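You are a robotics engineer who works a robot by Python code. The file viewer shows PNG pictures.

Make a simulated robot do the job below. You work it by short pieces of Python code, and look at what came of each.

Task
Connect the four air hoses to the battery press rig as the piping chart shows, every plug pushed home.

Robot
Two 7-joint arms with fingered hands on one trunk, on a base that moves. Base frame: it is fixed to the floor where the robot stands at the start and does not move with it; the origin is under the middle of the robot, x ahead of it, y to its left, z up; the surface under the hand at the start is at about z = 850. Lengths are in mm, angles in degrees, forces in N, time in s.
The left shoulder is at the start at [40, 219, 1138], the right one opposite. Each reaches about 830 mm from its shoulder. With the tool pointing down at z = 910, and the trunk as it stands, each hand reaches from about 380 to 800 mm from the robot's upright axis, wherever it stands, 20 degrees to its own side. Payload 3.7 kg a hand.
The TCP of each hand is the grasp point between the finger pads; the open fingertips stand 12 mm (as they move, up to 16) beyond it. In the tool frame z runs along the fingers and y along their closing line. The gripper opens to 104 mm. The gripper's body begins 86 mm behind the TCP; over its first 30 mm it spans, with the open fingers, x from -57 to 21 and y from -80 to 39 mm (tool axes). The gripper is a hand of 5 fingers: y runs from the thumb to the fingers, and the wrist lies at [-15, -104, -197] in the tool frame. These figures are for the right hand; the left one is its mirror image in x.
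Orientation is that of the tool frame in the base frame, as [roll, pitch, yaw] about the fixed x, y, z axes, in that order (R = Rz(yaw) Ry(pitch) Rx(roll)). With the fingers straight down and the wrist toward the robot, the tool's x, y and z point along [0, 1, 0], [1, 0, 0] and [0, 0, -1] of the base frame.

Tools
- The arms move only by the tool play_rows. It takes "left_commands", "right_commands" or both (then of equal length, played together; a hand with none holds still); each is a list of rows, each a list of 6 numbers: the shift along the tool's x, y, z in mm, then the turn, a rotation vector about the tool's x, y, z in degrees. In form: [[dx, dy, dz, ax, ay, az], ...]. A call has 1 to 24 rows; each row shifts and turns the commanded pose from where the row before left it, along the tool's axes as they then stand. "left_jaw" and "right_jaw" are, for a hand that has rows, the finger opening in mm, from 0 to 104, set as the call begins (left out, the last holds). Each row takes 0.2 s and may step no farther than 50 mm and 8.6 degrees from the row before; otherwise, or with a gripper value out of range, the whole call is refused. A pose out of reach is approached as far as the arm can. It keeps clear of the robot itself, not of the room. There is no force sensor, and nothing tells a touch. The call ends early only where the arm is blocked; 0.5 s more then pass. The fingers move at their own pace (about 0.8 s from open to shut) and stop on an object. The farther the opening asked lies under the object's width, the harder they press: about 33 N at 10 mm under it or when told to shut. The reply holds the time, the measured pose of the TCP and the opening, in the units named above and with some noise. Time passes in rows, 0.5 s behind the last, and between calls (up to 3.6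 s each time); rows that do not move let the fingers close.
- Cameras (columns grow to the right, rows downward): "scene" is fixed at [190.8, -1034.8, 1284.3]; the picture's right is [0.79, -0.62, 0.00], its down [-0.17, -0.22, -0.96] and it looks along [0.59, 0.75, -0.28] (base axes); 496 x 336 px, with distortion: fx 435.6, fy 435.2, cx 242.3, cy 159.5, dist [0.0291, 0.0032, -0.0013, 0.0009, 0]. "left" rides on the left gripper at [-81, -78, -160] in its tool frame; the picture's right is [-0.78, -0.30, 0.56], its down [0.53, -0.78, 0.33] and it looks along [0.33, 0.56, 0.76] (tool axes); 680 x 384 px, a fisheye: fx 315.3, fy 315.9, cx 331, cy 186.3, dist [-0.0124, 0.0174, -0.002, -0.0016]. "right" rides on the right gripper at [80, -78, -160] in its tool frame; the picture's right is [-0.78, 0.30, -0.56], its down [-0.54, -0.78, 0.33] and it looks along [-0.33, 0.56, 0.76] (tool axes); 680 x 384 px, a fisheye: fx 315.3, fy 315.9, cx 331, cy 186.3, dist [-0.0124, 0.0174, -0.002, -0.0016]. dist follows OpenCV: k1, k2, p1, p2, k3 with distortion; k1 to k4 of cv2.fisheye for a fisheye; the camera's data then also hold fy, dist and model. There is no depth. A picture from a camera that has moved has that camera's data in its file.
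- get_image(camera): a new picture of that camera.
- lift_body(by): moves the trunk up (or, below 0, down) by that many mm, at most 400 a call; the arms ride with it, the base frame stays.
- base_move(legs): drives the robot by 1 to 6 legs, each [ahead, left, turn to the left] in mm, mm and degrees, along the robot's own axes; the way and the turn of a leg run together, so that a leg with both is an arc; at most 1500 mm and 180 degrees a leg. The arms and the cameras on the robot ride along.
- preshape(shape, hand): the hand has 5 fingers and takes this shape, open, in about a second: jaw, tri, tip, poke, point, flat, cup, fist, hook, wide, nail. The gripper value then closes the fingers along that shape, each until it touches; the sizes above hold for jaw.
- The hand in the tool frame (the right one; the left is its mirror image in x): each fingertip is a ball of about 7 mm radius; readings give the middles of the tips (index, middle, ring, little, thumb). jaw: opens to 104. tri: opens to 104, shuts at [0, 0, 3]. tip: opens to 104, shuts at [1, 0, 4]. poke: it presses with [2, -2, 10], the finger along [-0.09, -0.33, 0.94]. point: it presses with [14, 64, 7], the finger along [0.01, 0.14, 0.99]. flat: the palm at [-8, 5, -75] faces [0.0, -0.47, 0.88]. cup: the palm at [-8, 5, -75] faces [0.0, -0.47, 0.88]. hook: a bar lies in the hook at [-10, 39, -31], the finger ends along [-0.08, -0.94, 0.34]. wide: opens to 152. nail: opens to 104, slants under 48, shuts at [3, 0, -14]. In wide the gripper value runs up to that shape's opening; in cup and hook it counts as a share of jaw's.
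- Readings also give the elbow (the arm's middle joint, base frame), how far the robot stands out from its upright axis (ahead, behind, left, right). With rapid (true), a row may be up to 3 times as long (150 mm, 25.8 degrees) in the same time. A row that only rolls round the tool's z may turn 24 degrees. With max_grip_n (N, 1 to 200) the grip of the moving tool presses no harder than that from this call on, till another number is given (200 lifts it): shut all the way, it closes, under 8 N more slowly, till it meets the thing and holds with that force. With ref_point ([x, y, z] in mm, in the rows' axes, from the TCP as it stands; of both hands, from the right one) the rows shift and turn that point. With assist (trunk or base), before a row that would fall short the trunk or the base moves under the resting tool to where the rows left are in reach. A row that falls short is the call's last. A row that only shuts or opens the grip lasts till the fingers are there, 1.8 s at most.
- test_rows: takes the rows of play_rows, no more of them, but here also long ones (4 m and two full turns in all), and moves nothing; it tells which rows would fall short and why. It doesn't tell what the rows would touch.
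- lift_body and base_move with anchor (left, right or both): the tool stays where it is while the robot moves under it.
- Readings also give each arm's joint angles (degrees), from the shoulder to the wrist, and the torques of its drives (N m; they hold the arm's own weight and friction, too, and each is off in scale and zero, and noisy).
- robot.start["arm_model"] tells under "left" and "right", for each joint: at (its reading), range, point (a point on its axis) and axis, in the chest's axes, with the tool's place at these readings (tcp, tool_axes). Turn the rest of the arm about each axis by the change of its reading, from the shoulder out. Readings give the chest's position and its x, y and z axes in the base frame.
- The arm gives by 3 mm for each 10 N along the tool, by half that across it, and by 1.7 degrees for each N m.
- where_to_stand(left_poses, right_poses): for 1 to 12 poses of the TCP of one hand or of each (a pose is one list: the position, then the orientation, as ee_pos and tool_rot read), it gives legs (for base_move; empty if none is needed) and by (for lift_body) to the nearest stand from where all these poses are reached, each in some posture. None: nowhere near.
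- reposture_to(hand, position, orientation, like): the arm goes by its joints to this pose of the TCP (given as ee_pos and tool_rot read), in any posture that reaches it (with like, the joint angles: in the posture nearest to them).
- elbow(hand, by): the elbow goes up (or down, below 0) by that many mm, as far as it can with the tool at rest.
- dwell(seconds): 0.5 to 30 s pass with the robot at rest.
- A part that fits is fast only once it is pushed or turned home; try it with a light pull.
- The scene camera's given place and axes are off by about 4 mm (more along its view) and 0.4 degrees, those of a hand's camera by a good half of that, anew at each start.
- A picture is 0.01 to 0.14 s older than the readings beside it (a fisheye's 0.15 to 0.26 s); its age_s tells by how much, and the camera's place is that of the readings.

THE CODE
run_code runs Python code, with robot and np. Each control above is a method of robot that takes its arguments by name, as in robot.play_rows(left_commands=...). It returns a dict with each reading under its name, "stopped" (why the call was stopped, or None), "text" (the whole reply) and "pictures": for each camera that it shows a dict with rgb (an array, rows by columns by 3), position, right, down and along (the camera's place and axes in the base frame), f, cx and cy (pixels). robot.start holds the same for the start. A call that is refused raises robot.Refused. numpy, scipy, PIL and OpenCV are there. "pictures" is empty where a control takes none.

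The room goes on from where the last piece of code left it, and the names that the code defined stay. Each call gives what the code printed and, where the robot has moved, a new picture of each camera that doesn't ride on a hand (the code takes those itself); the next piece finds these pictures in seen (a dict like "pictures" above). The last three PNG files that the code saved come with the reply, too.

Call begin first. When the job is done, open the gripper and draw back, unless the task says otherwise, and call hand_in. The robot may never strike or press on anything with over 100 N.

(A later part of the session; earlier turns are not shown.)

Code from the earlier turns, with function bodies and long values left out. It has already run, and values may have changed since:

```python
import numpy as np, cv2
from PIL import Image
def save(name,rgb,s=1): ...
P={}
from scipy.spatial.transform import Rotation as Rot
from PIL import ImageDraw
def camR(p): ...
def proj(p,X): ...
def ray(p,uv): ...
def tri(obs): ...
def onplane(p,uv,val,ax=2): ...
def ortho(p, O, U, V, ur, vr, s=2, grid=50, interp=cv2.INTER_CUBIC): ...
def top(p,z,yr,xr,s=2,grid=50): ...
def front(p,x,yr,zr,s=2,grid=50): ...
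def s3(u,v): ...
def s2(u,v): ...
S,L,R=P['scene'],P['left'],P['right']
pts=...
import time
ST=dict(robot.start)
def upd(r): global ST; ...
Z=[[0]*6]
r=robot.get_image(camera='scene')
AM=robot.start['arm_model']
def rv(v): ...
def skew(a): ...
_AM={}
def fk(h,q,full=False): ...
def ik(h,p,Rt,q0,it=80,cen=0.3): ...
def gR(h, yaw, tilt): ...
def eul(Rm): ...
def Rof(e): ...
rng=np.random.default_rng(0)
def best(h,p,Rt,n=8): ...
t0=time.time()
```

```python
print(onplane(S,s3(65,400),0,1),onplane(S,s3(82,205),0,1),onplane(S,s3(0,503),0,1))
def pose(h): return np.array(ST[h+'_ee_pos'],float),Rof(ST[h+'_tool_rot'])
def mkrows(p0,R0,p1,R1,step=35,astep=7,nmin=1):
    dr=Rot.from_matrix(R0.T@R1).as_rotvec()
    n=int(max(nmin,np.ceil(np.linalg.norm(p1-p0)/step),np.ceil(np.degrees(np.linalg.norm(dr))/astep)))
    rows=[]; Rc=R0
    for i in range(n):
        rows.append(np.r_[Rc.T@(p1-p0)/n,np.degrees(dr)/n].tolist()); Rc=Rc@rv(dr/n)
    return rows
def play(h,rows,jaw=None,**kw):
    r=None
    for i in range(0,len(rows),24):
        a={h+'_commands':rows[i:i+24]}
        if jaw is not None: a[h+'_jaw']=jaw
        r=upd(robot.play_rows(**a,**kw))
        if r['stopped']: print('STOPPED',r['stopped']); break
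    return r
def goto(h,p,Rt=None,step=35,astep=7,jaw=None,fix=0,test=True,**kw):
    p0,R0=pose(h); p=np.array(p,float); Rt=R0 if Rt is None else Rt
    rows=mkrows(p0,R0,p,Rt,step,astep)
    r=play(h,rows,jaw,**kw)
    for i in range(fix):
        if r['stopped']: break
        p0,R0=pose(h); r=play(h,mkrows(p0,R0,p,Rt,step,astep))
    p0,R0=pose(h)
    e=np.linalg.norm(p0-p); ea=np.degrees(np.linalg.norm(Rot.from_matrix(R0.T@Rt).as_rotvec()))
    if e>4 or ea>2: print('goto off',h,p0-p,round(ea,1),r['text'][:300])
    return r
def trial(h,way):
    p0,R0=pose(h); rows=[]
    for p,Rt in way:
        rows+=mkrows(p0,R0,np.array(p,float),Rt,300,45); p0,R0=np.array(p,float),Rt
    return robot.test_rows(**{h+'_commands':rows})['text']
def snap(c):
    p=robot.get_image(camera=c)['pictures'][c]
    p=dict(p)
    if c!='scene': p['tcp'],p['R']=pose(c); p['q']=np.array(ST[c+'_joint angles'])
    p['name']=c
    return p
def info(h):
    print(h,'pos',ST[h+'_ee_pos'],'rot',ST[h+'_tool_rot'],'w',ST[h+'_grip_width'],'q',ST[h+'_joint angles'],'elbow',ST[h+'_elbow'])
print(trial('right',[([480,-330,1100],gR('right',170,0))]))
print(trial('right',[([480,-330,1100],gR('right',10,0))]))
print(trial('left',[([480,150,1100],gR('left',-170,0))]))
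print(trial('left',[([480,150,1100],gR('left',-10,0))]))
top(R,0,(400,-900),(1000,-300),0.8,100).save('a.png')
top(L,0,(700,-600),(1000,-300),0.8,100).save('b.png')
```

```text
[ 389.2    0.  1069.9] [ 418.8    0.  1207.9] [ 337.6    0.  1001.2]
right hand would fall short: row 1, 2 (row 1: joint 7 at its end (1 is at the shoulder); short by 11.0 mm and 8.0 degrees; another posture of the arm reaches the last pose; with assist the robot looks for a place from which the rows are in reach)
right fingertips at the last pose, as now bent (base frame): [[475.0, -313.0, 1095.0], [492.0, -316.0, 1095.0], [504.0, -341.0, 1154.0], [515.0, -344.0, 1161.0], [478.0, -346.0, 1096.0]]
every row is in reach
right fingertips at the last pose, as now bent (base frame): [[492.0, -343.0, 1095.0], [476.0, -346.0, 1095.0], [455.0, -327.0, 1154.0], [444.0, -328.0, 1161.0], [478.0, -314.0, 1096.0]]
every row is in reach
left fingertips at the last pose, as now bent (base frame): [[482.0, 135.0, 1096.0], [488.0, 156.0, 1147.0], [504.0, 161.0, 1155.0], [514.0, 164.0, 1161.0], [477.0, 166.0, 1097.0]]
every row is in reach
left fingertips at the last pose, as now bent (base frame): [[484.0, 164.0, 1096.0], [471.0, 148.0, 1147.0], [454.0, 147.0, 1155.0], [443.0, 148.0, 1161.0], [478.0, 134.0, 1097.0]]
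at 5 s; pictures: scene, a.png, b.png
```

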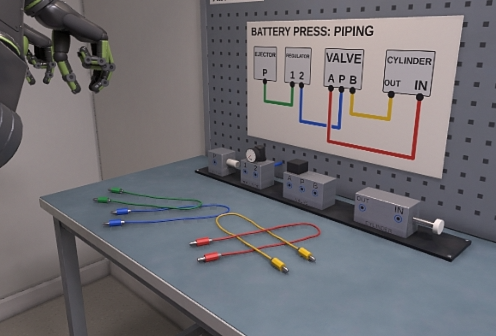

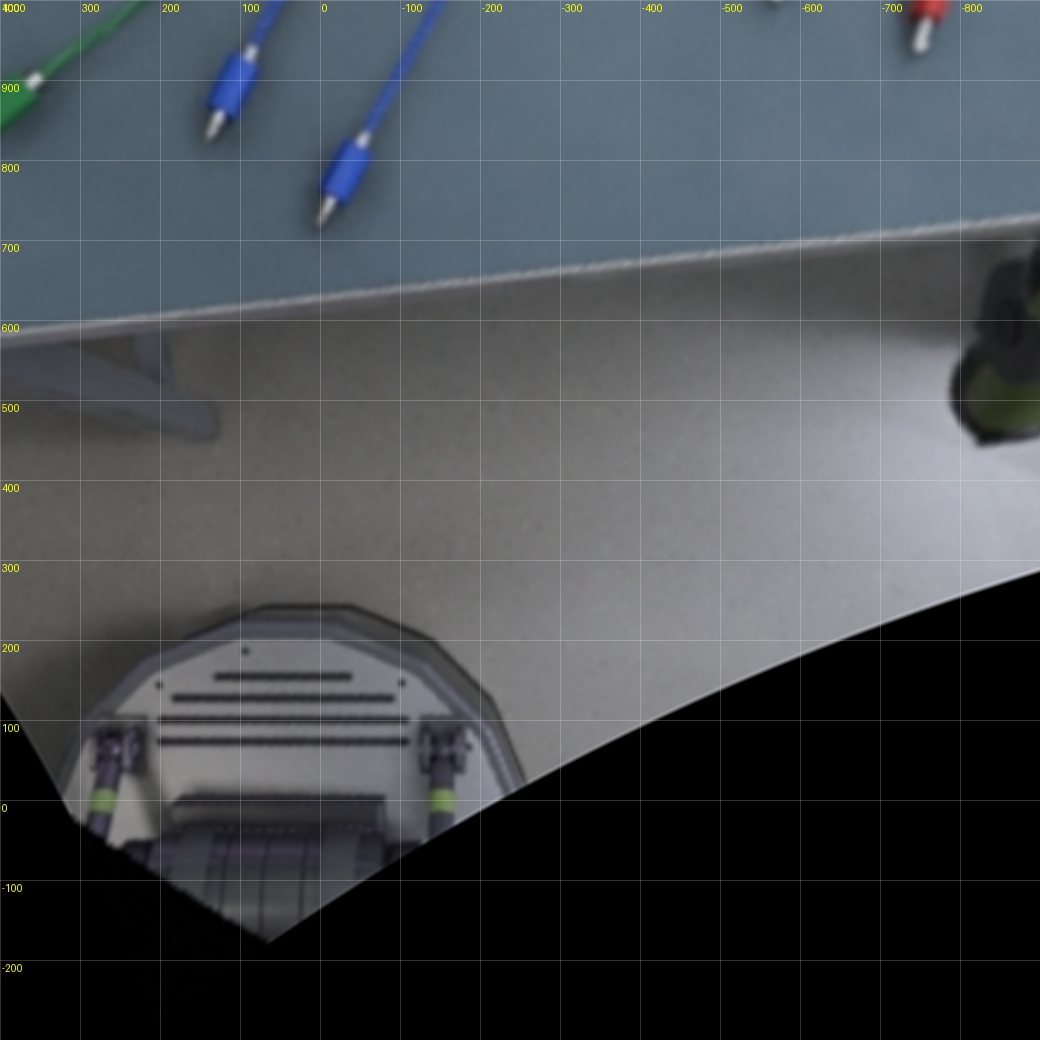

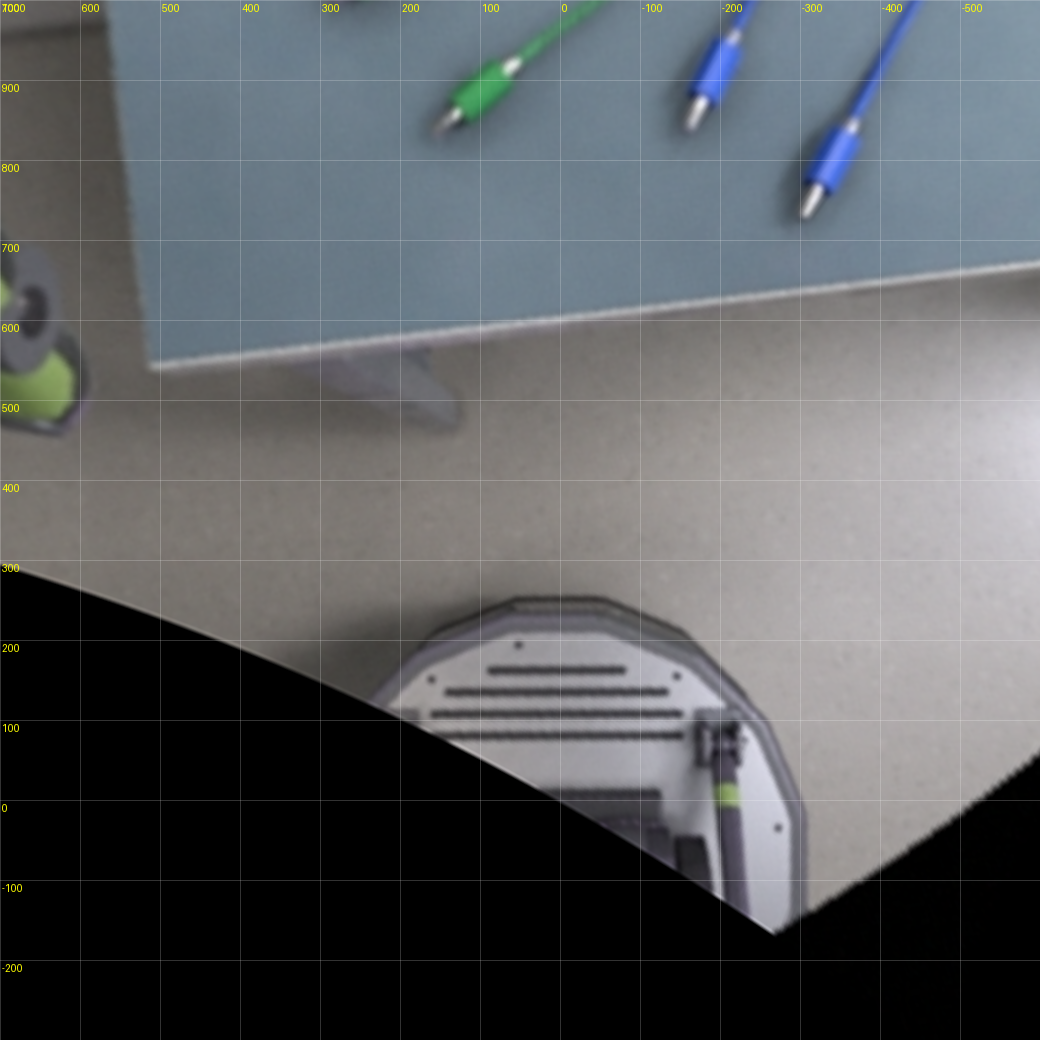

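```python
CAL=[]
for c in ('left','right'): CAL.append(snap(c))
print(trial('left',[([480,200,1130],gR('left',-160,10))]))
goto('left',[480,200,1130],gR('left',-160,10)); info('left')
p=snap('left'); CAL.append(p); save('left.png',p['rgb'],2)
print(ST['text'])
```

```text
every row is in reach
left fingertips at the last pose, as now bent (base frame): [[484.0, 185.0, 1126.0], [495.0, 210.0, 1175.0], [510.0, 219.0, 1180.0], [520.0, 224.0, 1184.0], [474.0, 215.0, 1127.0]]
left pos [481.6, 199.4, 1128.8] rot [179.7, 10.1, 20.3] w 14.3 q [89.8, 43.9, -52.1, 79.7, 110.5, -98.6, -21.7] elbow [281.1, 425.9, 1149.4]
time_s: 8.1
left_ee_pos: [481.6, 199.4, 1128.8]
left_tool_rot: [179.7, 10.1, 20.3]
left_grip_width: 14.3
left_shape: tip
left_fingertips: [[-1.1, 14.8, 4.7], [8.5, -4.3, -47.2], [25.2, -7.1, -54.7], [35.5, -8.1, -61.1], [0.1, -16.1, 3.0]]
left_joint angles: [89.8, 43.9, -52.1, 79.7, 110.5, -98.6, -21.7]
left_joint torques: [15.27, -0.08, 6.08, 0.27, 0.61, 0.59, 0.14]
left_elbow: [281.1, 425.9, 1149.4]
right_ee_pos: [442.0, -268.0, 1188.4]
right_tool_rot: [-180.0, 0.0, 89.9]
right_grip_width: 16.4
right_shape: tri
right_fingertips: [[9.8, 15.3, 4.0], [-7.6, 14.6, 3.6], [-24.7, -6.6, -55.0], [-35.7, -8.2, -61.9], [0.1, -16.1, 2.3]]
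right_joint angles: [98.0, 53.4, -47.2, 108.0, -101.3, 112.5, -134.0]
right_joint torques: [12.31, -2.35, 4.45, -0.77, -0.32, -0.51, 0.16]
right_elbow: [235.7, -465.0, 1176.9]
left joints allow a turn about the tool's z of: [50.0, -180.0]
trunk travel left (down, up): [-375.0, 96.0]
robot x, y, heading: [-2.8, 0.9, 0.3]
stands out: [560.0, 360.0, 504.0, 544.0]
chest position: [2.8, 0.1, 1136.7]
chest axes: [[1.0, 0.0, -0.0022], [0.0, 1.0, 0.0001], [0.0022, -0.0001, 1.0]]
at 8 s; pictures: scene, left.png
```

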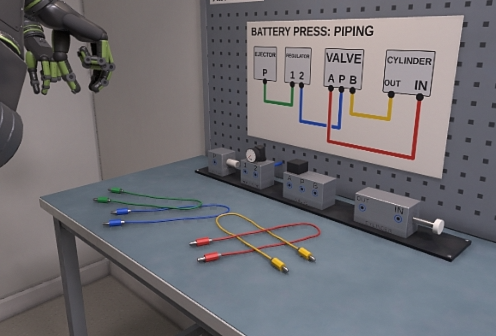

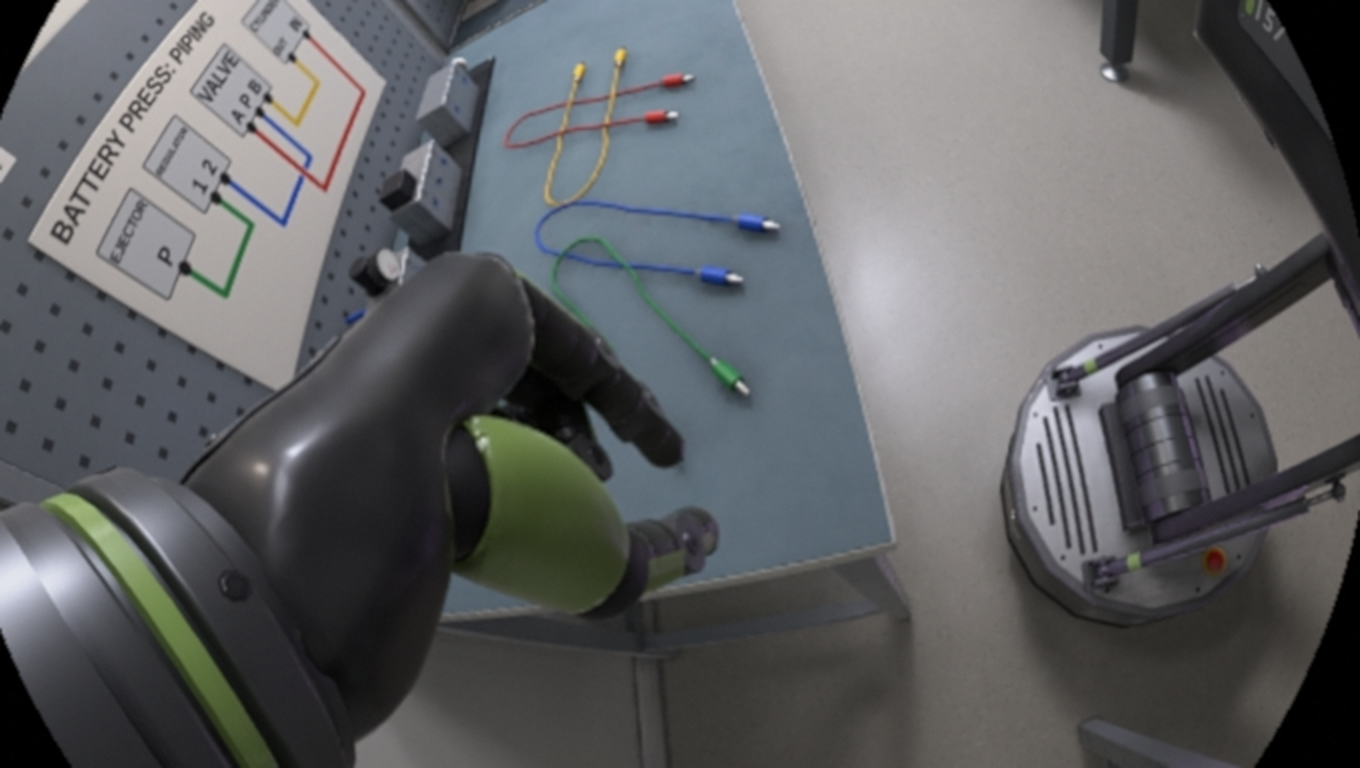

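```python
print(onplane(p,s2(1113,75),0),onplane(p,s2(1085,730),0),onplane(p,s2(905,612),0))
o=best('right',np.array([450,-330,-20.]),gR('right',90,0),20)
print([(round(a),np.round(q).tolist()) for a,q in o])
qB=[q for a,q in o if q[5]<0 and q[1]>0 and q[0]>0][0]
try:
    r=upd(robot.reposture_to(hand='right',position=[450,-330,1120],orientation=eul(gR('right',90,0)).tolist(),like=qB.tolist()))
    print(r['stopped']); info('right')
except robot.Refused as e: print(e)
```

```text
[ -439.6 -1200.4     0. ] [123.8 437.9   0. ] [472.3 153.3   0. ]
[(31, [123.0, 72.0, -94.0, 112.0, -94.0, 83.0, -141.0]), (31, [122.0, 72.0, -93.0, 112.0, 86.0, -84.0, 39.0]), (29, [116.0, 72.0, -86.0, 112.0, -95.0, 86.0, -141.0]), (27, [109.0, 72.0, -78.0, 112.0, -97.0, 88.0, -141.0]), (26, [-11.0, 121.0, 27.0, 112.0, 101.0, -60.0, 38.0]), (26, [-11.0, 121.0, 26.0, 112.0, 101.0, -59.0, 38.0]), (24, [99.0, 71.0, -65.0, 112.0, 81.0, -91.0, 39.0]), (23, [99.0, 71.0, -65.0, 112.0, -99.0, 92.0, -141.0]), (22, [94.0, 70.0, -60.0, 112.0, 80.0, -93.0, 38.0])]
None
right pos [450.2, -327.5, 1119.0] rot [-180.0, -0.2, 90.1] w 16.4 q [120.2, 72.3, -89.0, 111.8, 86.2, -85.5, 39.6] elbow [137.9, -516.3, 1196.0]
at 14 s; pictures: scene
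```

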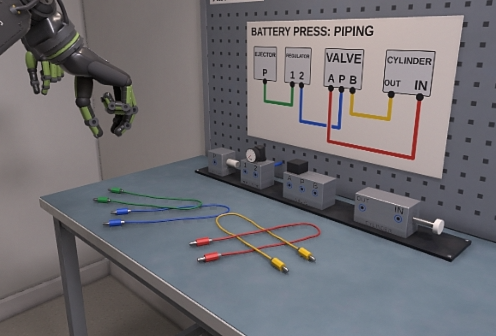

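```python
goto('left',[450,200,1130],gR('left',-90,0))
r=upd(robot.base_move(legs=[[170,-130,6]])); print(r['text'])
for c in ('left','right'):
    p=snap(c); CAL.append(p); save(c+'.png',p['rgb'],2)
```

```text
time_s: 18.9
left_ee_pos: [605.3, 122.0, 1129.7]
left_tool_rot: [-179.9, -0.3, 95.8]
left_grip_width: 14.3
left_shape: tip
left_fingertips: [[-1.1, 14.8, 4.7], [8.5, -4.3, -47.2], [25.2, -7.1, -54.7], [36.1, -9.3, -62.5], [0.1, -16.1, 3.0]]
left_joint angles: [100.9, 50.7, -62.9, 115.4, 77.7, -102.5, 59.2]
left_joint torques: [12.38, -0.61, 6.4, -1.66, -0.28, 0.23, 0.1]
left_elbow: [379.4, 352.9, 1183.5]
right_ee_pos: [659.9, -405.1, 1119.1]
right_tool_rot: [-179.9, -0.2, 96.2]
right_grip_width: 16.4
right_shape: tri
right_fingertips: [[9.8, 15.3, 4.0], [-8.0, 15.1, 4.0], [-24.7, -6.6, -55.0], [-35.7, -8.2, -61.9], [0.1, -16.1, 2.3]]
right_joint angles: [120.3, 72.2, -88.9, 111.5, 86.3, -85.7, 39.3]
right_joint torques: [10.47, -5.89, 6.24, -1.52, -0.24, 0.5, 0.24]
right_elbow: [373.1, -618.3, 1191.3]
trunk travel left (down, up): [-371.0, 100.0]
robot x, y, heading: [176.6, -127.2, 5.9]
stands out: [504.0, 362.0, 526.0, 582.0]
chest position: [181.3, -124.2, 1134.2]
chest axes: [[0.9946, 0.1038, -0.0017], [-0.1038, 0.9946, 0.0008], [0.0018, -0.0006, 1.0]]
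at 19 s; pictures: scene, left.png, right.png
```

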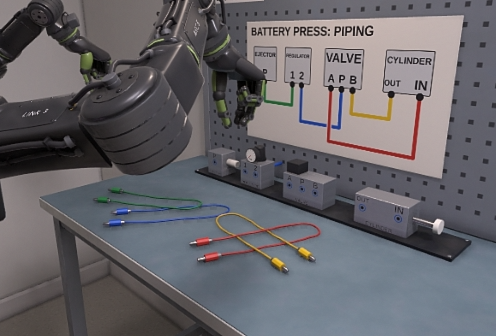

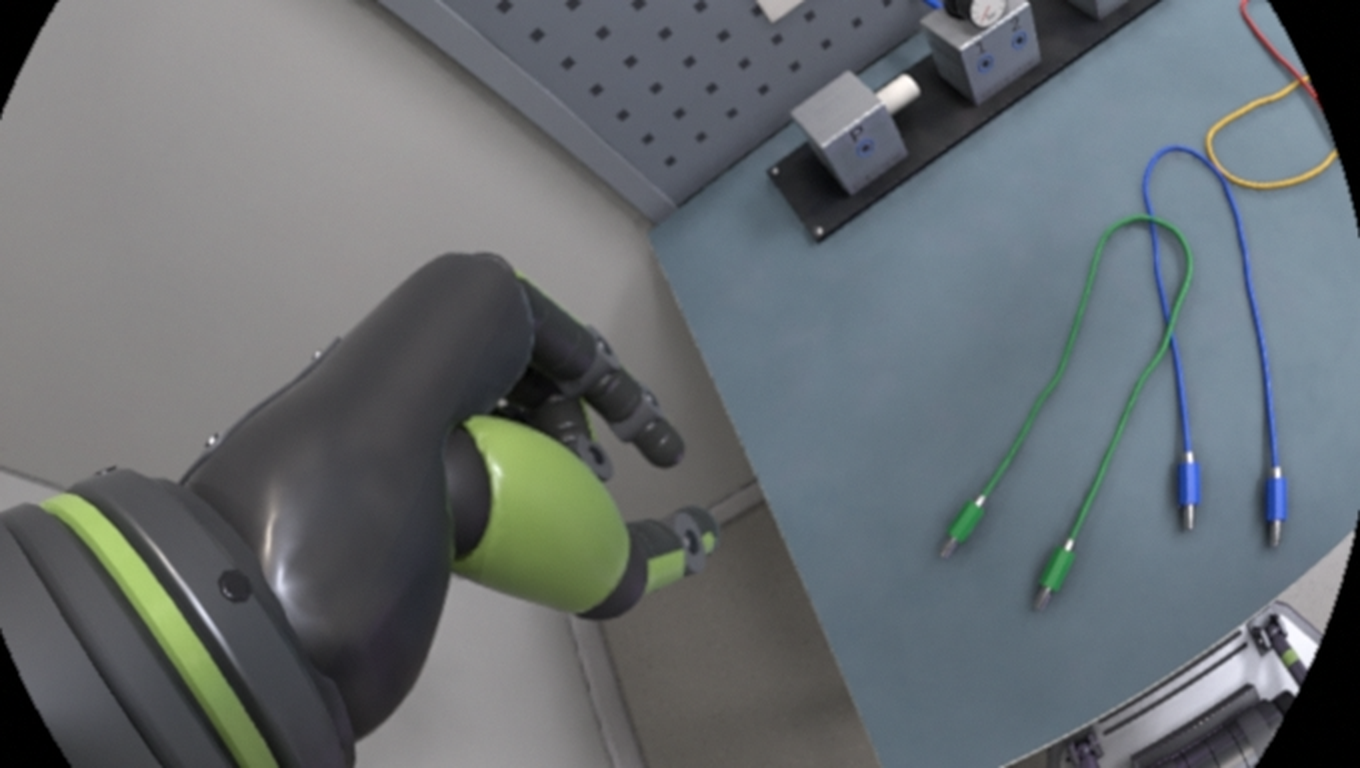

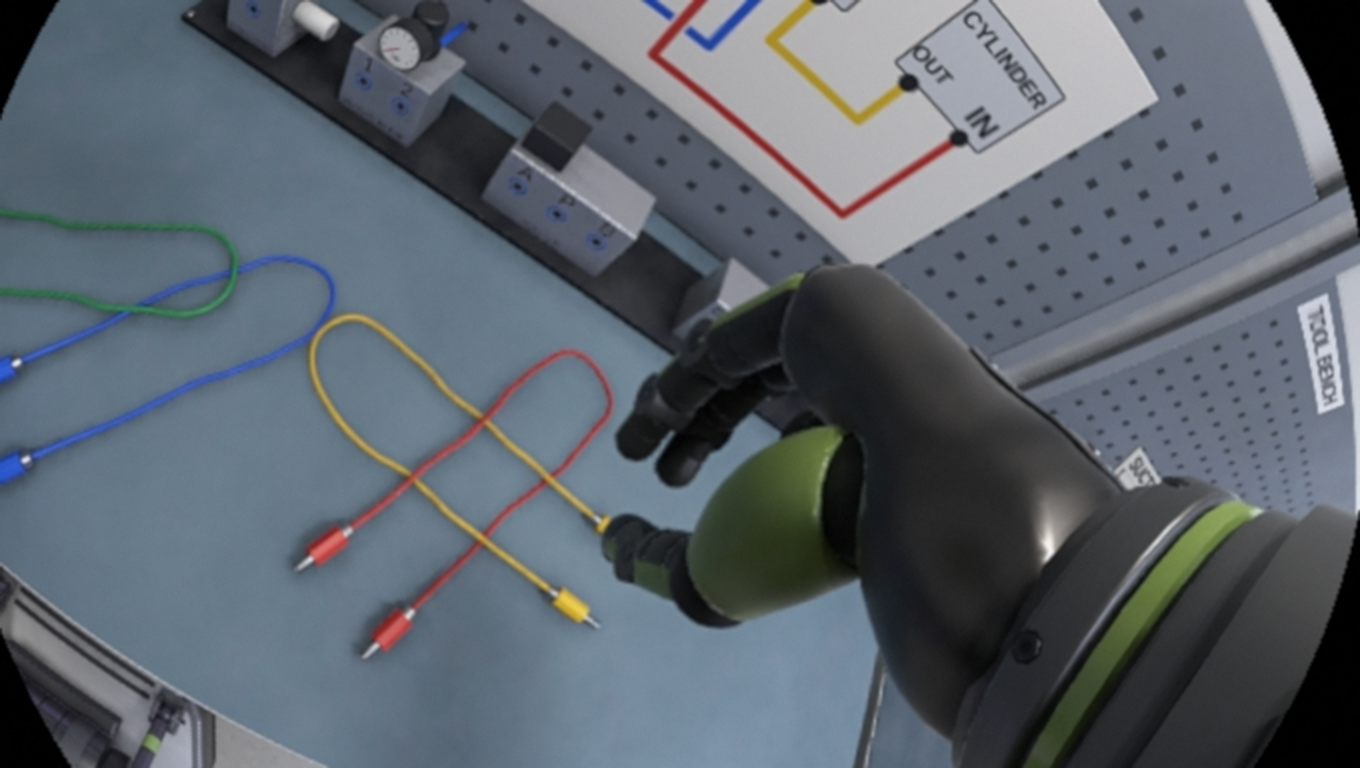

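```python
def reach(h,way):
    t=trial(h,way); return t.startswith('every'),t.split('\n')[0]
def tour(h,poses):
    out=[]
    for pp,Rt in poses:
        ok,t=reach(h,[(pp,Rt)])
        if not ok: print('skip',pp,t); continue
        goto(h,pp,Rt); upd(robot.dwell(seconds=0.6))
        p=snap(h); CAL.append(p); out.append(p); info(h)
    return out
def sheet(ps,name,cols=2,s=1):
    ims=[p['rgb'] if isinstance(p,dict) else np.array(p) for p in ps]
    while len(ims)%cols: ims.append(np.zeros_like(ims[0]))
    save(name,np.vstack([np.hstack(ims[i:i+cols]) for i in range(0,len(ims),cols)]),s)
RX=lambda a: rv(np.radians([a,0,0]))
o=tour('right',[([780,-420,1000],gR('right',96,0)),
 ([800,-580,980],gR('right',80,0)@RX(-25)),
 ([830,-600,980],gR('right',30,35)),
 ([830,-430,970],gR('right',6,40)),
 ([810,-330,960],gR('right',45,30)),
 ([780,-230,980],gR('right',96,0)@RX(-30))])
sheet(o,'a.png',2,1.2)
```

```text
right pos [781.5, -420.9, 1000.5] rot [-180.0, -0.2, 96.2] w 16.4 q [102.4, 63.4, -95.4, 91.6, 77.3, -63.0, 31.5] elbow [424.6, -597.7, 1171.3]
right pos [797.5, -578.9, 981.4] rot [154.9, 0.3, 79.9] w 16.4 q [90.6, 82.2, -94.4, 95.8, 43.1, -37.3, 54.8] elbow [336.5, -639.0, 1136.2]
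right pos [831.8, -599.2, 979.3] rot [179.9, -35.1, 29.9] w 16.4 q [87.8, 73.8, -88.5, 81.9, 54.2, -52.1, 98.9] elbow [378.9, -621.3, 1141.4]
right pos [829.6, -432.7, 970.2] rot [179.8, -39.9, 6.1] w 16.4 q [84.8, 52.3, -88.5, 95.9, 34.2, -91.1, 148.2] elbow [475.2, -552.8, 1127.5]
goto off right [1.  3.5 2.8] 0.2 time_s: 30.8
left_ee_pos: [605.6, 123.2, 1129.2]
left_tool_rot: [-180.0, -0.3, 95.8]
left_grip_width: 14.3
left_shape: tip
left_fingertips: [[-1.1, 14.8, 4.7], [8.5, -4.3, -47.2], [25.2, -7.1, -54.7], [36.1, -9.3, -62.5], [0.1, -16.1, 3.0]]
left_joint angles: [99.6, 50.9, -62.3, 116.3, 77.0, -102.4,
right pos [811.0, -326.8, 962.7] rot [179.9, -30.2, 45.1] w 16.4 q [85.8, 53.8, -87.1, 102.3, 43.7, -72.7, 116.7] elbow [467.8, -559.2, 1125.7]
right pos [778.5, -233.0, 978.1] rot [150.1, -0.3, 96.0] w 16.4 q [92.1, 48.8, -99.8, 115.8, 19.4, -65.7, 88.8] elbow [483.4, -536.9, 1143.8]
at 34 s; pictures: scene, a.png
```

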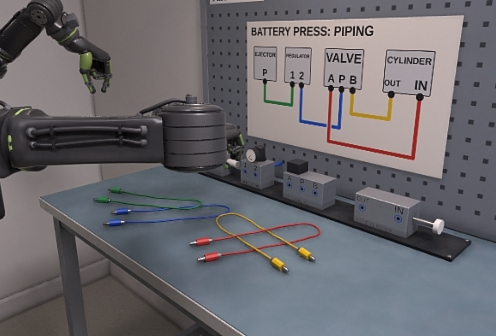

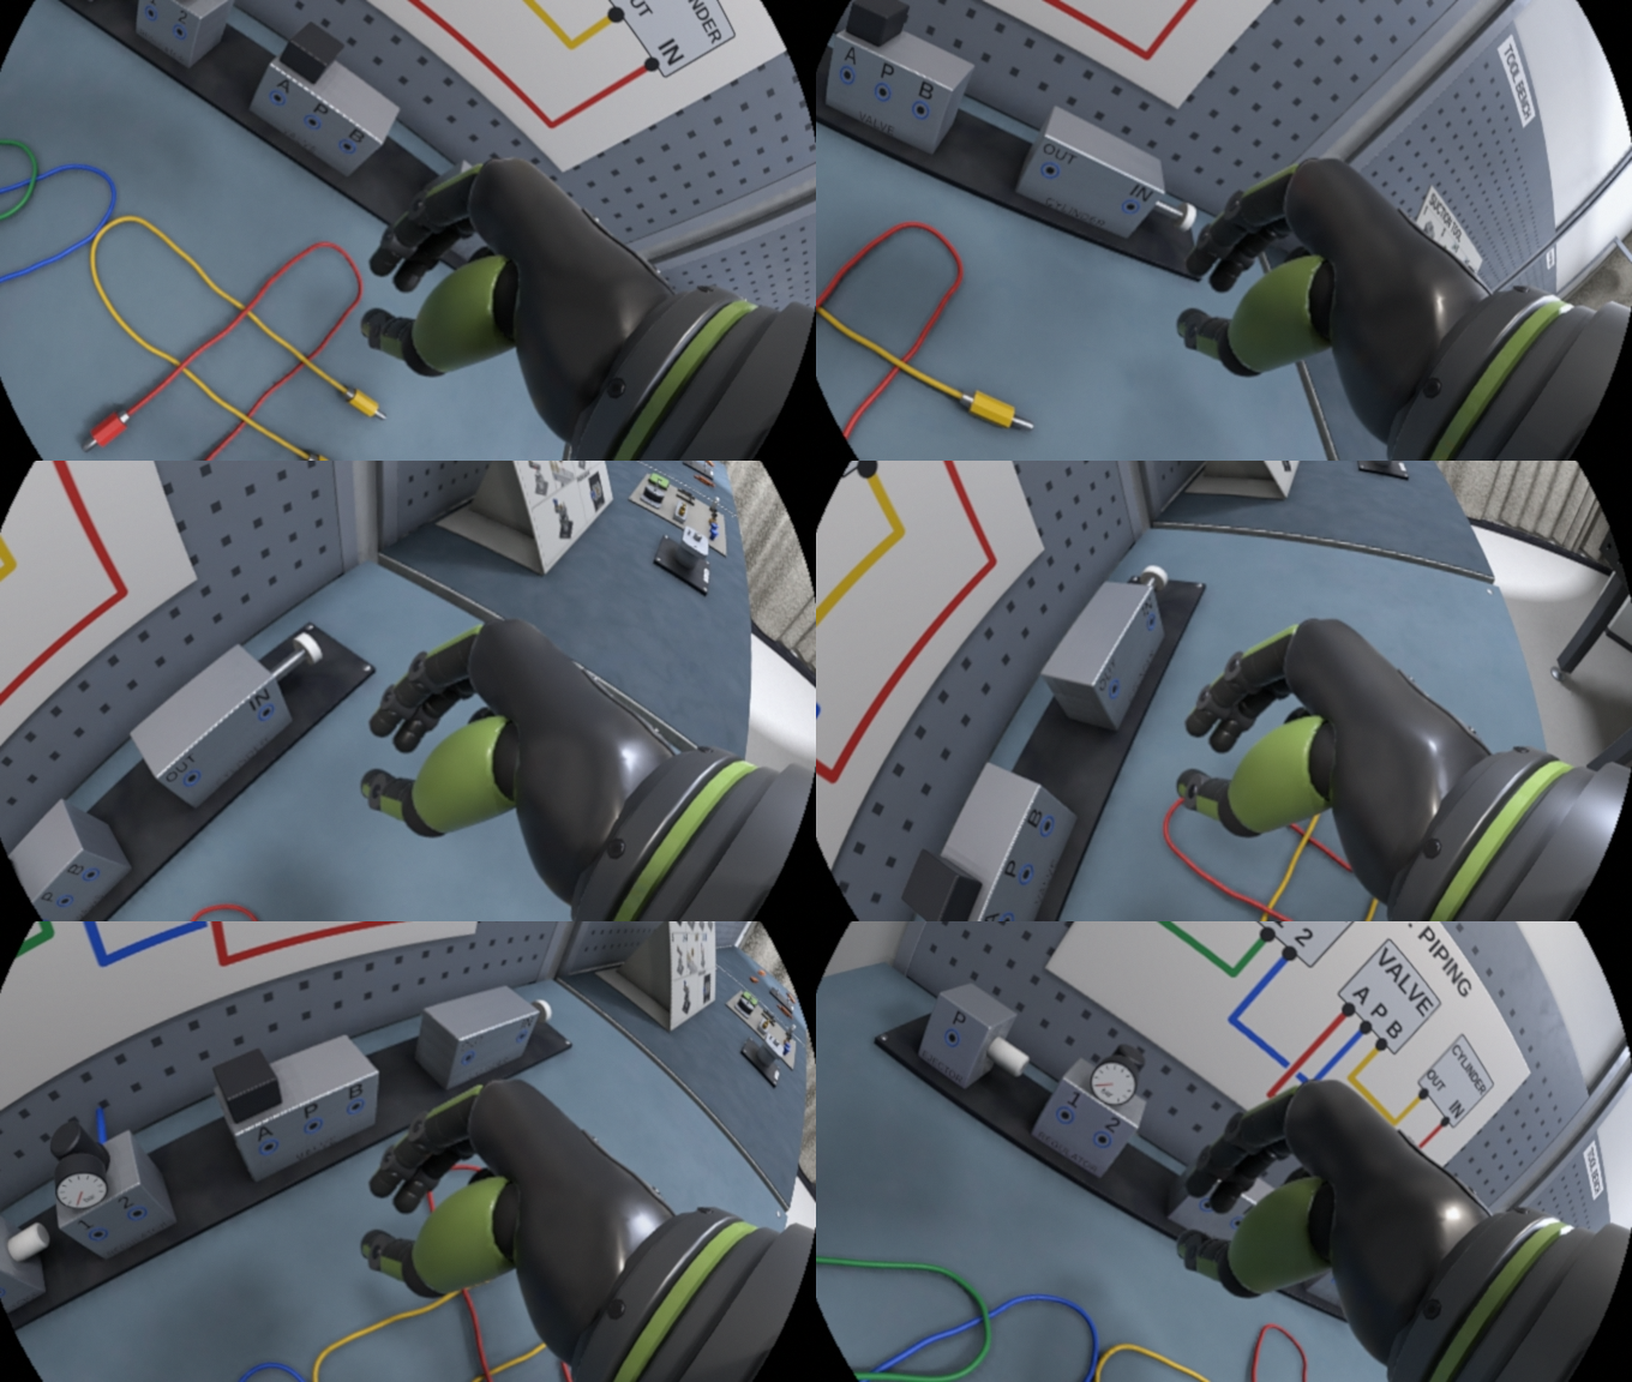

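```python
o=tour('right',[([680,-300,960],gR('right',150,10)),
 ([630,-380,915],gR('right',165,20)),
 ([560,-420,1080],gR('right',96,0))])
o2=tour('left',[([760,-20,1000],gR('left',-84,0)),
 ([780,20,970],gR('left',-70,0)@RX(-28)),
 ([800,-40,970],gR('left',-20,35)),
 ([800,-110,980],gR('left',6,40)),
 ([800,-160,980],gR('left',-45,25)@RX(-15)),
 ([640,40,950],gR('left',-150,10)),
 ([560,150,1080],gR('left',-84,0))])
sheet(o,'a.png',2,1.2); sheet(o2,'b.png',2,1.2)
```

```text
right pos [681.4, -298.4, 961.0] rot [-179.8, -10.0, 150.2] w 16.4 q [100.9, 61.4, -102.7, 96.7, 118.5, -55.4, -24.6] elbow [436.2, -586.6, 1171.1]
right pos [627.2, -378.7, 914.4] rot [179.9, -20.1, 164.7] w 16.4 q [90.5, 68.0, -99.6, 87.7, 132.4, -72.3, -52.6] elbow [407.1, -607.8, 1143.3]
right pos [560.7, -421.5, 1078.8] rot [179.8, 0.0, 95.9] w 16.4 q [112.5, 90.4, -78.5, 133.7, 87.7, -87.6, 43.3] elbow [286.3, -650.5, 1151.6]
left pos [758.6, -18.5, 998.6] rot [-179.9, 0.0, 95.6] w 14.3 q [87.5, 20.2, -75.6, 85.9, 53.5, -86.2, 61.9] elbow [487.8, 219.6, 1131.8]
left pos [781.4, 17.0, 971.2] rot [152.1, 0.1, 110.4] w 14.3 q [83.3, 23.3, -88.8, 98.8, 18.7, -89.6, 90.5] elbow [478.9, 236.3, 1102.7]
left pos [798.6, -39.1, 970.1] rot [179.4, 34.8, 159.7] w 14.3 q [73.1, 7.2, -69.1, 81.9, 18.7, -104.3, 130.9] elbow [496.7, 152.3, 1051.7]
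left pos [800.6, -110.2, 981.0] rot [-179.6, 40.2, -173.7] w 14.4 q [81.0, -18.5, -75.7, 47.1, 20.2, -111.8, 154.0] elbow [497.4, 13.4, 1095.8]
left pos [801.2, -160.8, 979.7] rot [164.9, 24.9, 134.9] w 14.4 q [87.9, -9.2, -90.8, 66.3, 32.4, -94.3, 125.2] elbow [509.8, 60.9, 1128.8]
left pos [638.8, 39.7, 950.5] rot [179.6, 10.5, 29.9] w 14.4 q [90.7, 47.6, -90.4, 96.5, 112.5, -57.5, -20.2] elbow [401.5, 342.9, 1140.1]
left pos [560.4, 153.0, 1079.9] rot [179.7, 0.0, 95.9] w 14.4 q [119.7, 66.4, -91.9, 129.2, 82.0, -85.0, 63.2] elbow [291.8, 393.5, 1211.7]
at 62 s; pictures: scene, a.png, b.png
```

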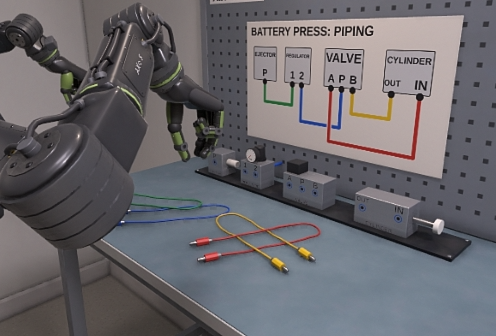

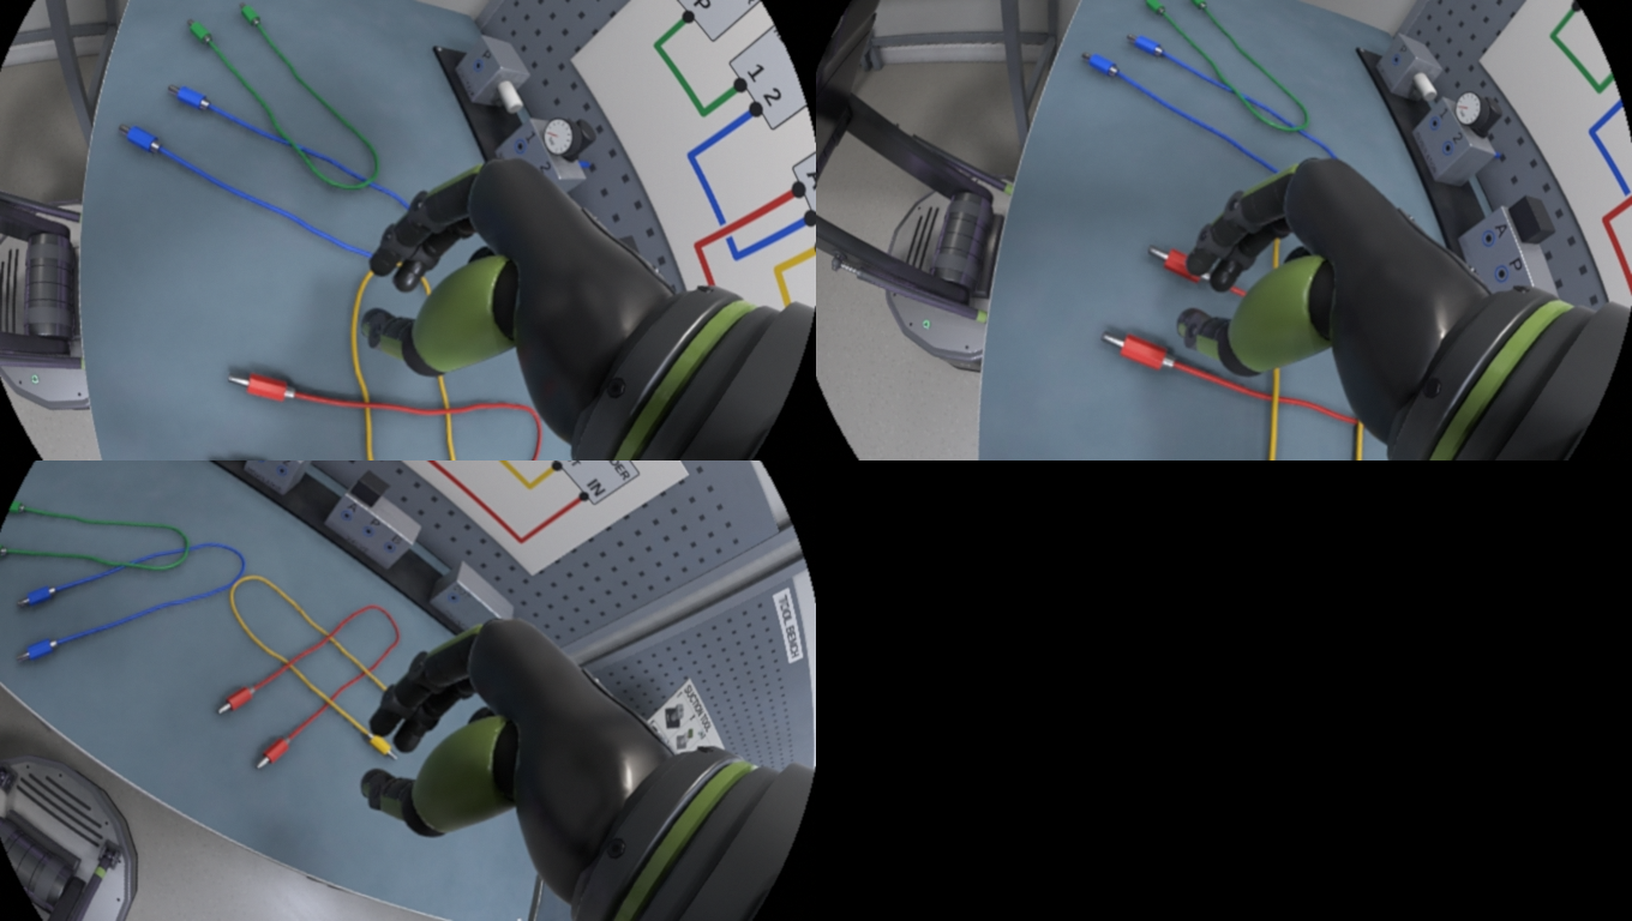

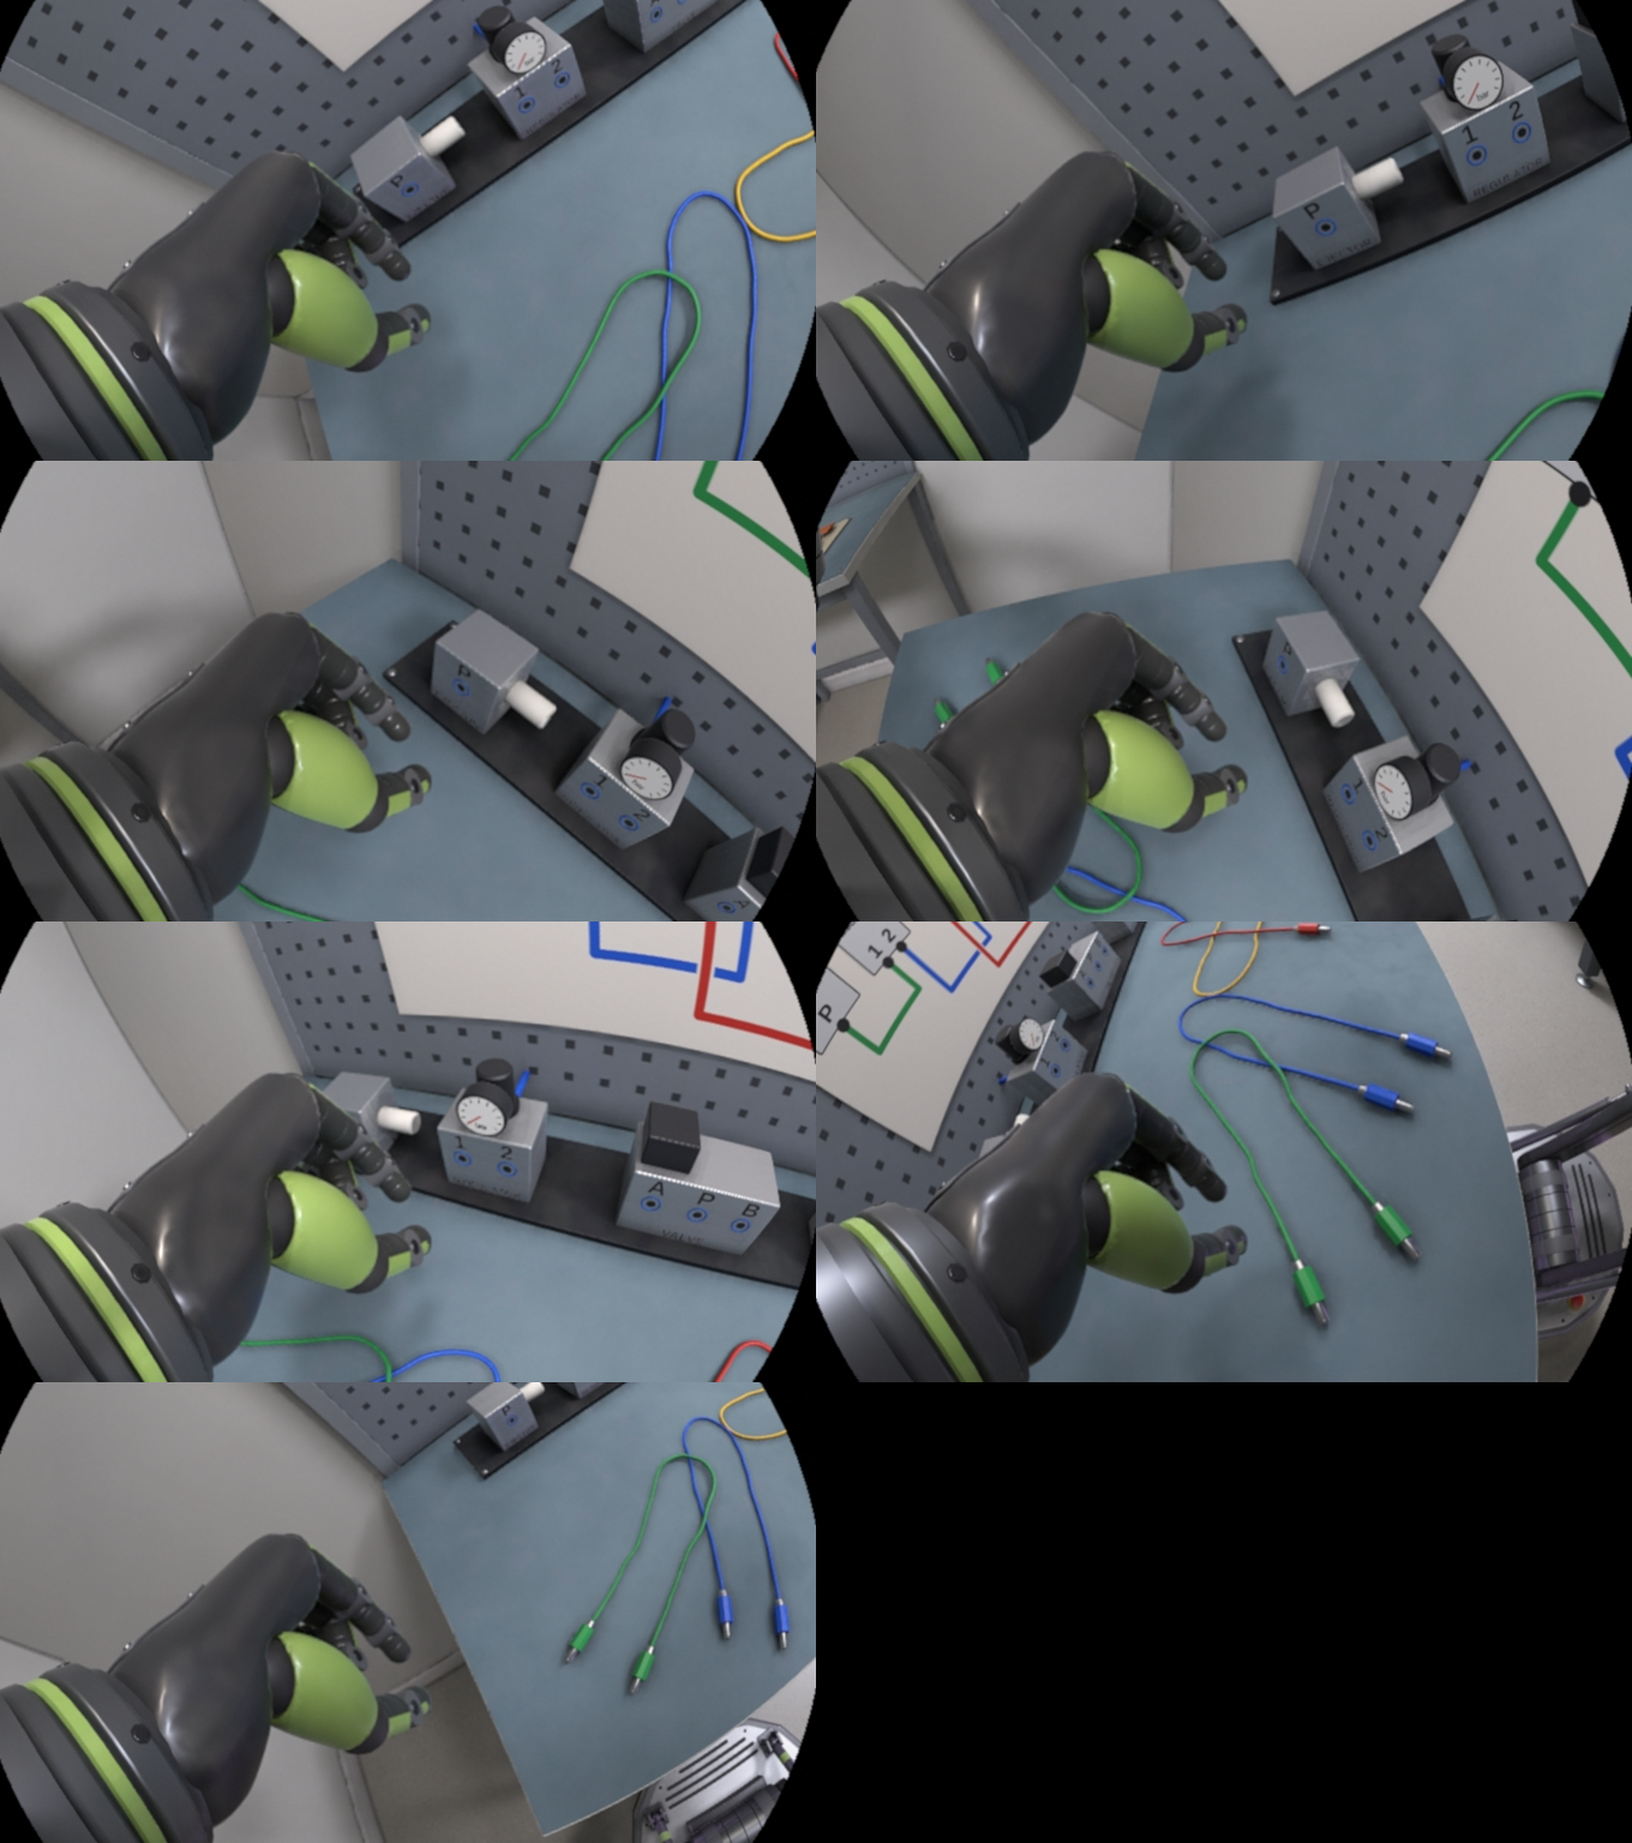

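```python
print(len(CAL),[ (i,p['name']) for i,p in enumerate(CAL)])
def sh(u,v,k):  # sheet px -> image px
    return ((u-816*(k%2)+.5)/1.2-.5,(v-460.8*(k//2)+.5)/1.2-.5)
print('chart BR',tri([(CAL[5],sh(561,171,0)),(CAL[6],sh(1179,108,1)),(CAL[7],sh(196,579,2)),(CAL[8],sh(1044,548,3))]))
print('chart BL',tri([(CAL[14],sh(345,70,0)),(CAL[15],sh(1296,96,1)),(CAL[16],sh(571,568,2)),(CAL[17],sh(1420,607,3)),(CAL[18],sh(399,1013,4)),(CAL[10],sh(1046,968,5))]))
print('OUT',tri([(CAL[6],sh(1049,170,1)),(CAL[7],sh(191,777,2)),(CAL[8],sh(1114,688,3)),(CAL[9],sh(469,1057,4))]))
print('IN',tri([(CAL[6],sh(1130,206,1)),(CAL[7],sh(266,712,2)),(CAL[8],sh(1151,622,3)),(CAL[9],sh(523,1036,4))]))
print('ejP',tri([(CAL[14],sh(409,190,0)),(CAL[15],sh(1326,227,1)),(CAL[16],sh(461,687,2)),(CAL[17],sh(1283,665,3))]))
for p in CAL[3:8]+CAL[14:16]:
    print(p['name'],p['R'].T@(p['position']-p['tcp']),np.round(camR(p)@p['R'],4).tolist())
```

```text
21 [(0, 'left'), (1, 'right'), (2, 'left'), (3, 'left'), (4, 'right'), (5, 'right'), (6, 'right'), (7, 'right'), (8, 'right'), (9, 'right'), (10, 'right'), (11, 'right'), (12, 'right'), (13, 'right'), (14, 'left'), (15, 'left'), (16, 'left'), (17, 'left'), (18, 'left'), (19, 'left'), (20, 'left')]
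chart BR (array([1092.3, -586.1,  956.7]), [[1.1, -0.3], [-2.3, -0.8], [1.5, -1.0], [0.9, 0.5]])
chart BL (array([1018.5,    6.9,  963.9]), [[0.1, 1.7], [-1.1, 0.7], [0.1, 2.2], [1.1, 0.9], [1.4, 0.7], [1.2, -3.3]])
OUT (array([ 947.1, -488.6,  896.8]), [[-0.2, -1.3], [1.0, -0.1], [2.2, 0.1], [-1.5, -0.6]])
IN (array([ 956.5, -571.9,  895.9]), [[-0.7, -0.5], [0.6, -0.2], [2.3, -0.6], [-1.6, -0.8]])
ejP (array([888.6,   2.8, 904.1]), [[1.0, 0.7], [-2.0, 0.1], [0.7, 1.5], [1.1, -0.7]])
left [ -79.7  -78.1 -160.1] [[-0.7751, -0.2975, 0.5574], [0.536, -0.7767, 0.3309], [0.3344, 0.5552, 0.7616]]
right [  83.2  -77.2 -161.2] [[-0.7755, 0.2949, -0.5583], [-0.5345, -0.7774, 0.3316], [-0.3363, 0.5555, 0.7605]]
right [  83.3  -77.2 -160.7] [[-0.7757, 0.2957, -0.5574], [-0.5345, -0.7774, 0.3315], [-0.3353, 0.5551, 0.7612]]
right [  81.1  -78.7 -160.7] [[-0.7773, 0.2955, -0.5554], [-0.5332, -0.7781, 0.3322], [-0.334, 0.5542, 0.7623]]
right [  80.6  -80.1 -161.4] [[-0.7751, 0.2971, -0.5576], [-0.536, -0.7764, 0.3312], [-0.3346, 0.5557, 0.7612]]
left [ -80.8  -76.3 -160.1] [[-0.7749, -0.2949, 0.559], [0.535, -0.777, 0.3318], [0.3366, 0.5562, 0.7599]]
left [ -80.2  -77.8 -160.6] [[-0.7759, -0.2973, 0.5564], [0.5361, -0.7755, 0.3333], [0.3324, 0.5569, 0.7611]]
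at 62 s; pictures: none, as the robot has not moved
```

```python
ps=[]
for i in range(8):
    r=upd(robot.dwell(seconds=0.5)); p=snap('left'); ps.append(p)
    g=lambda p:cv2.cvtColor(p['rgb'],cv2.COLOR_RGB2GRAY)[10:300,330:660].astype(np.float32)
    W=np.eye(2,3,dtype=np.float32)
    _,W=cv2.findTransformECC(g(ps[0]),g(p),W,cv2.MOTION_TRANSLATION)
    print(r['time_s'],r['left_ee_pos'],r['left_tool_rot'],p['position'],r['chest position'],r['robot x, y, heading'],np.round(W[:,2],2).tolist(), r['left_joint angles'])
print(robot.get_image(camera='left')['text'])
```

```text
62.8 [560.4, 153.1, 1079.9] [179.7, 0.0, 95.9] [ 490.6   63.3 1239.3] [178.9, -123.7, 1137.3] [176.5, -127.2, 5.9] [0.0, -0.0] [119.7, 66.4, -91.9, 129.2, 82.0, -85.0, 63.2]
63.3 [560.4, 153.1, 1079.9] [179.7, 0.0, 95.9] [ 490.6   63.3 1239.4] [178.9, -123.7, 1137.3] [176.5, -127.2, 5.9] [0.0, 0.029999999329447746] [119.7, 66.4, -91.9, 129.2, 82.0, -85.0, 63.2]
63.8 [560.4, 153.1, 1079.9] [179.7, 0.0, 95.9] [ 490.6   63.3 1239.4] [178.9, -123.7, 1137.3] [176.5, -127.2, 5.9] [0.029999999329447746, 0.0] [119.7, 66.4, -91.9, 129.2, 82.0, -85.0, 63.2]
64.3 [560.4, 153.1, 1079.9] [179.7, 0.0, 95.9] [ 490.6   63.3 1239.4] [178.9, -123.7, 1137.3] [176.5, -127.2, 5.9] [0.019999999552965164, 0.009999999776482582] [119.7, 66.4, -91.9, 129.2, 82.0, -85.0, 63.2]
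64.9 [560.4, 153.1, 1079.9] [179.7, 0.0, 95.9] [ 490.6   63.3 1239.4] [178.9, -123.7, 1137.3] [176.5, -127.2, 5.9] [-0.0, -0.0] [119.7, 66.4, -91.9, 129.2, 82.0, -85.0, 63.2]
65.4 [560.4, 153.1, 1079.9] [179.7, 0.0, 95.9] [ 490.6   63.3 1239.4] [178.9, -123.7, 1137.3] [176.5, -127.2, 5.9] [0.0, 0.009999999776482582] [119.7, 66.4, -91.9, 129.2, 82.0, -85.0, 63.2]
65.9 [560.4, 153.1, 1079.9] [179.7, 0.0, 95.9] [ 490.6   63.3 1239.4] [178.9, -123.7, 1137.3] [176.5, -127.2, 5.9] [0.009999999776482582, -0.0] [119.7, 66.4, -91.9, 129.2, 82.0, -85.0, 63.2]
66.4 [560.4, 153.1, 1079.9] [179.7, 0.0, 95.9] [ 490.6   63.3 1239.4] [178.9, -123.7, 1137.3] [176.5, -127.2, 5.9] [0.009999999776482582, -0.0] [119.7, 66.4, -91.9, 129.2, 82.0, -85.0, 63.2]
taken
at 66 s; pictures: scene
```

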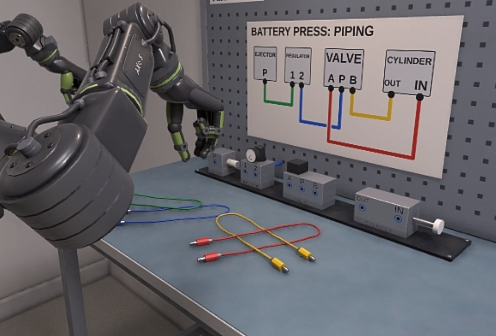

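```python
a=np.radians(7.0); N0=np.array([np.cos(a),np.sin(a),0]); L0=np.array([-np.sin(a),np.cos(a),0]); UP=np.array([0,0,1.])
B0=np.array([1020.,0,0])
ims=[ortho(CAL[i],B0,L0,UP,(200,-850),(1250,830),1.4,50) for i in (10,18,6)]
sheet(ims,'a.png',1)
```

```text
at 66 s; pictures: a.png
```

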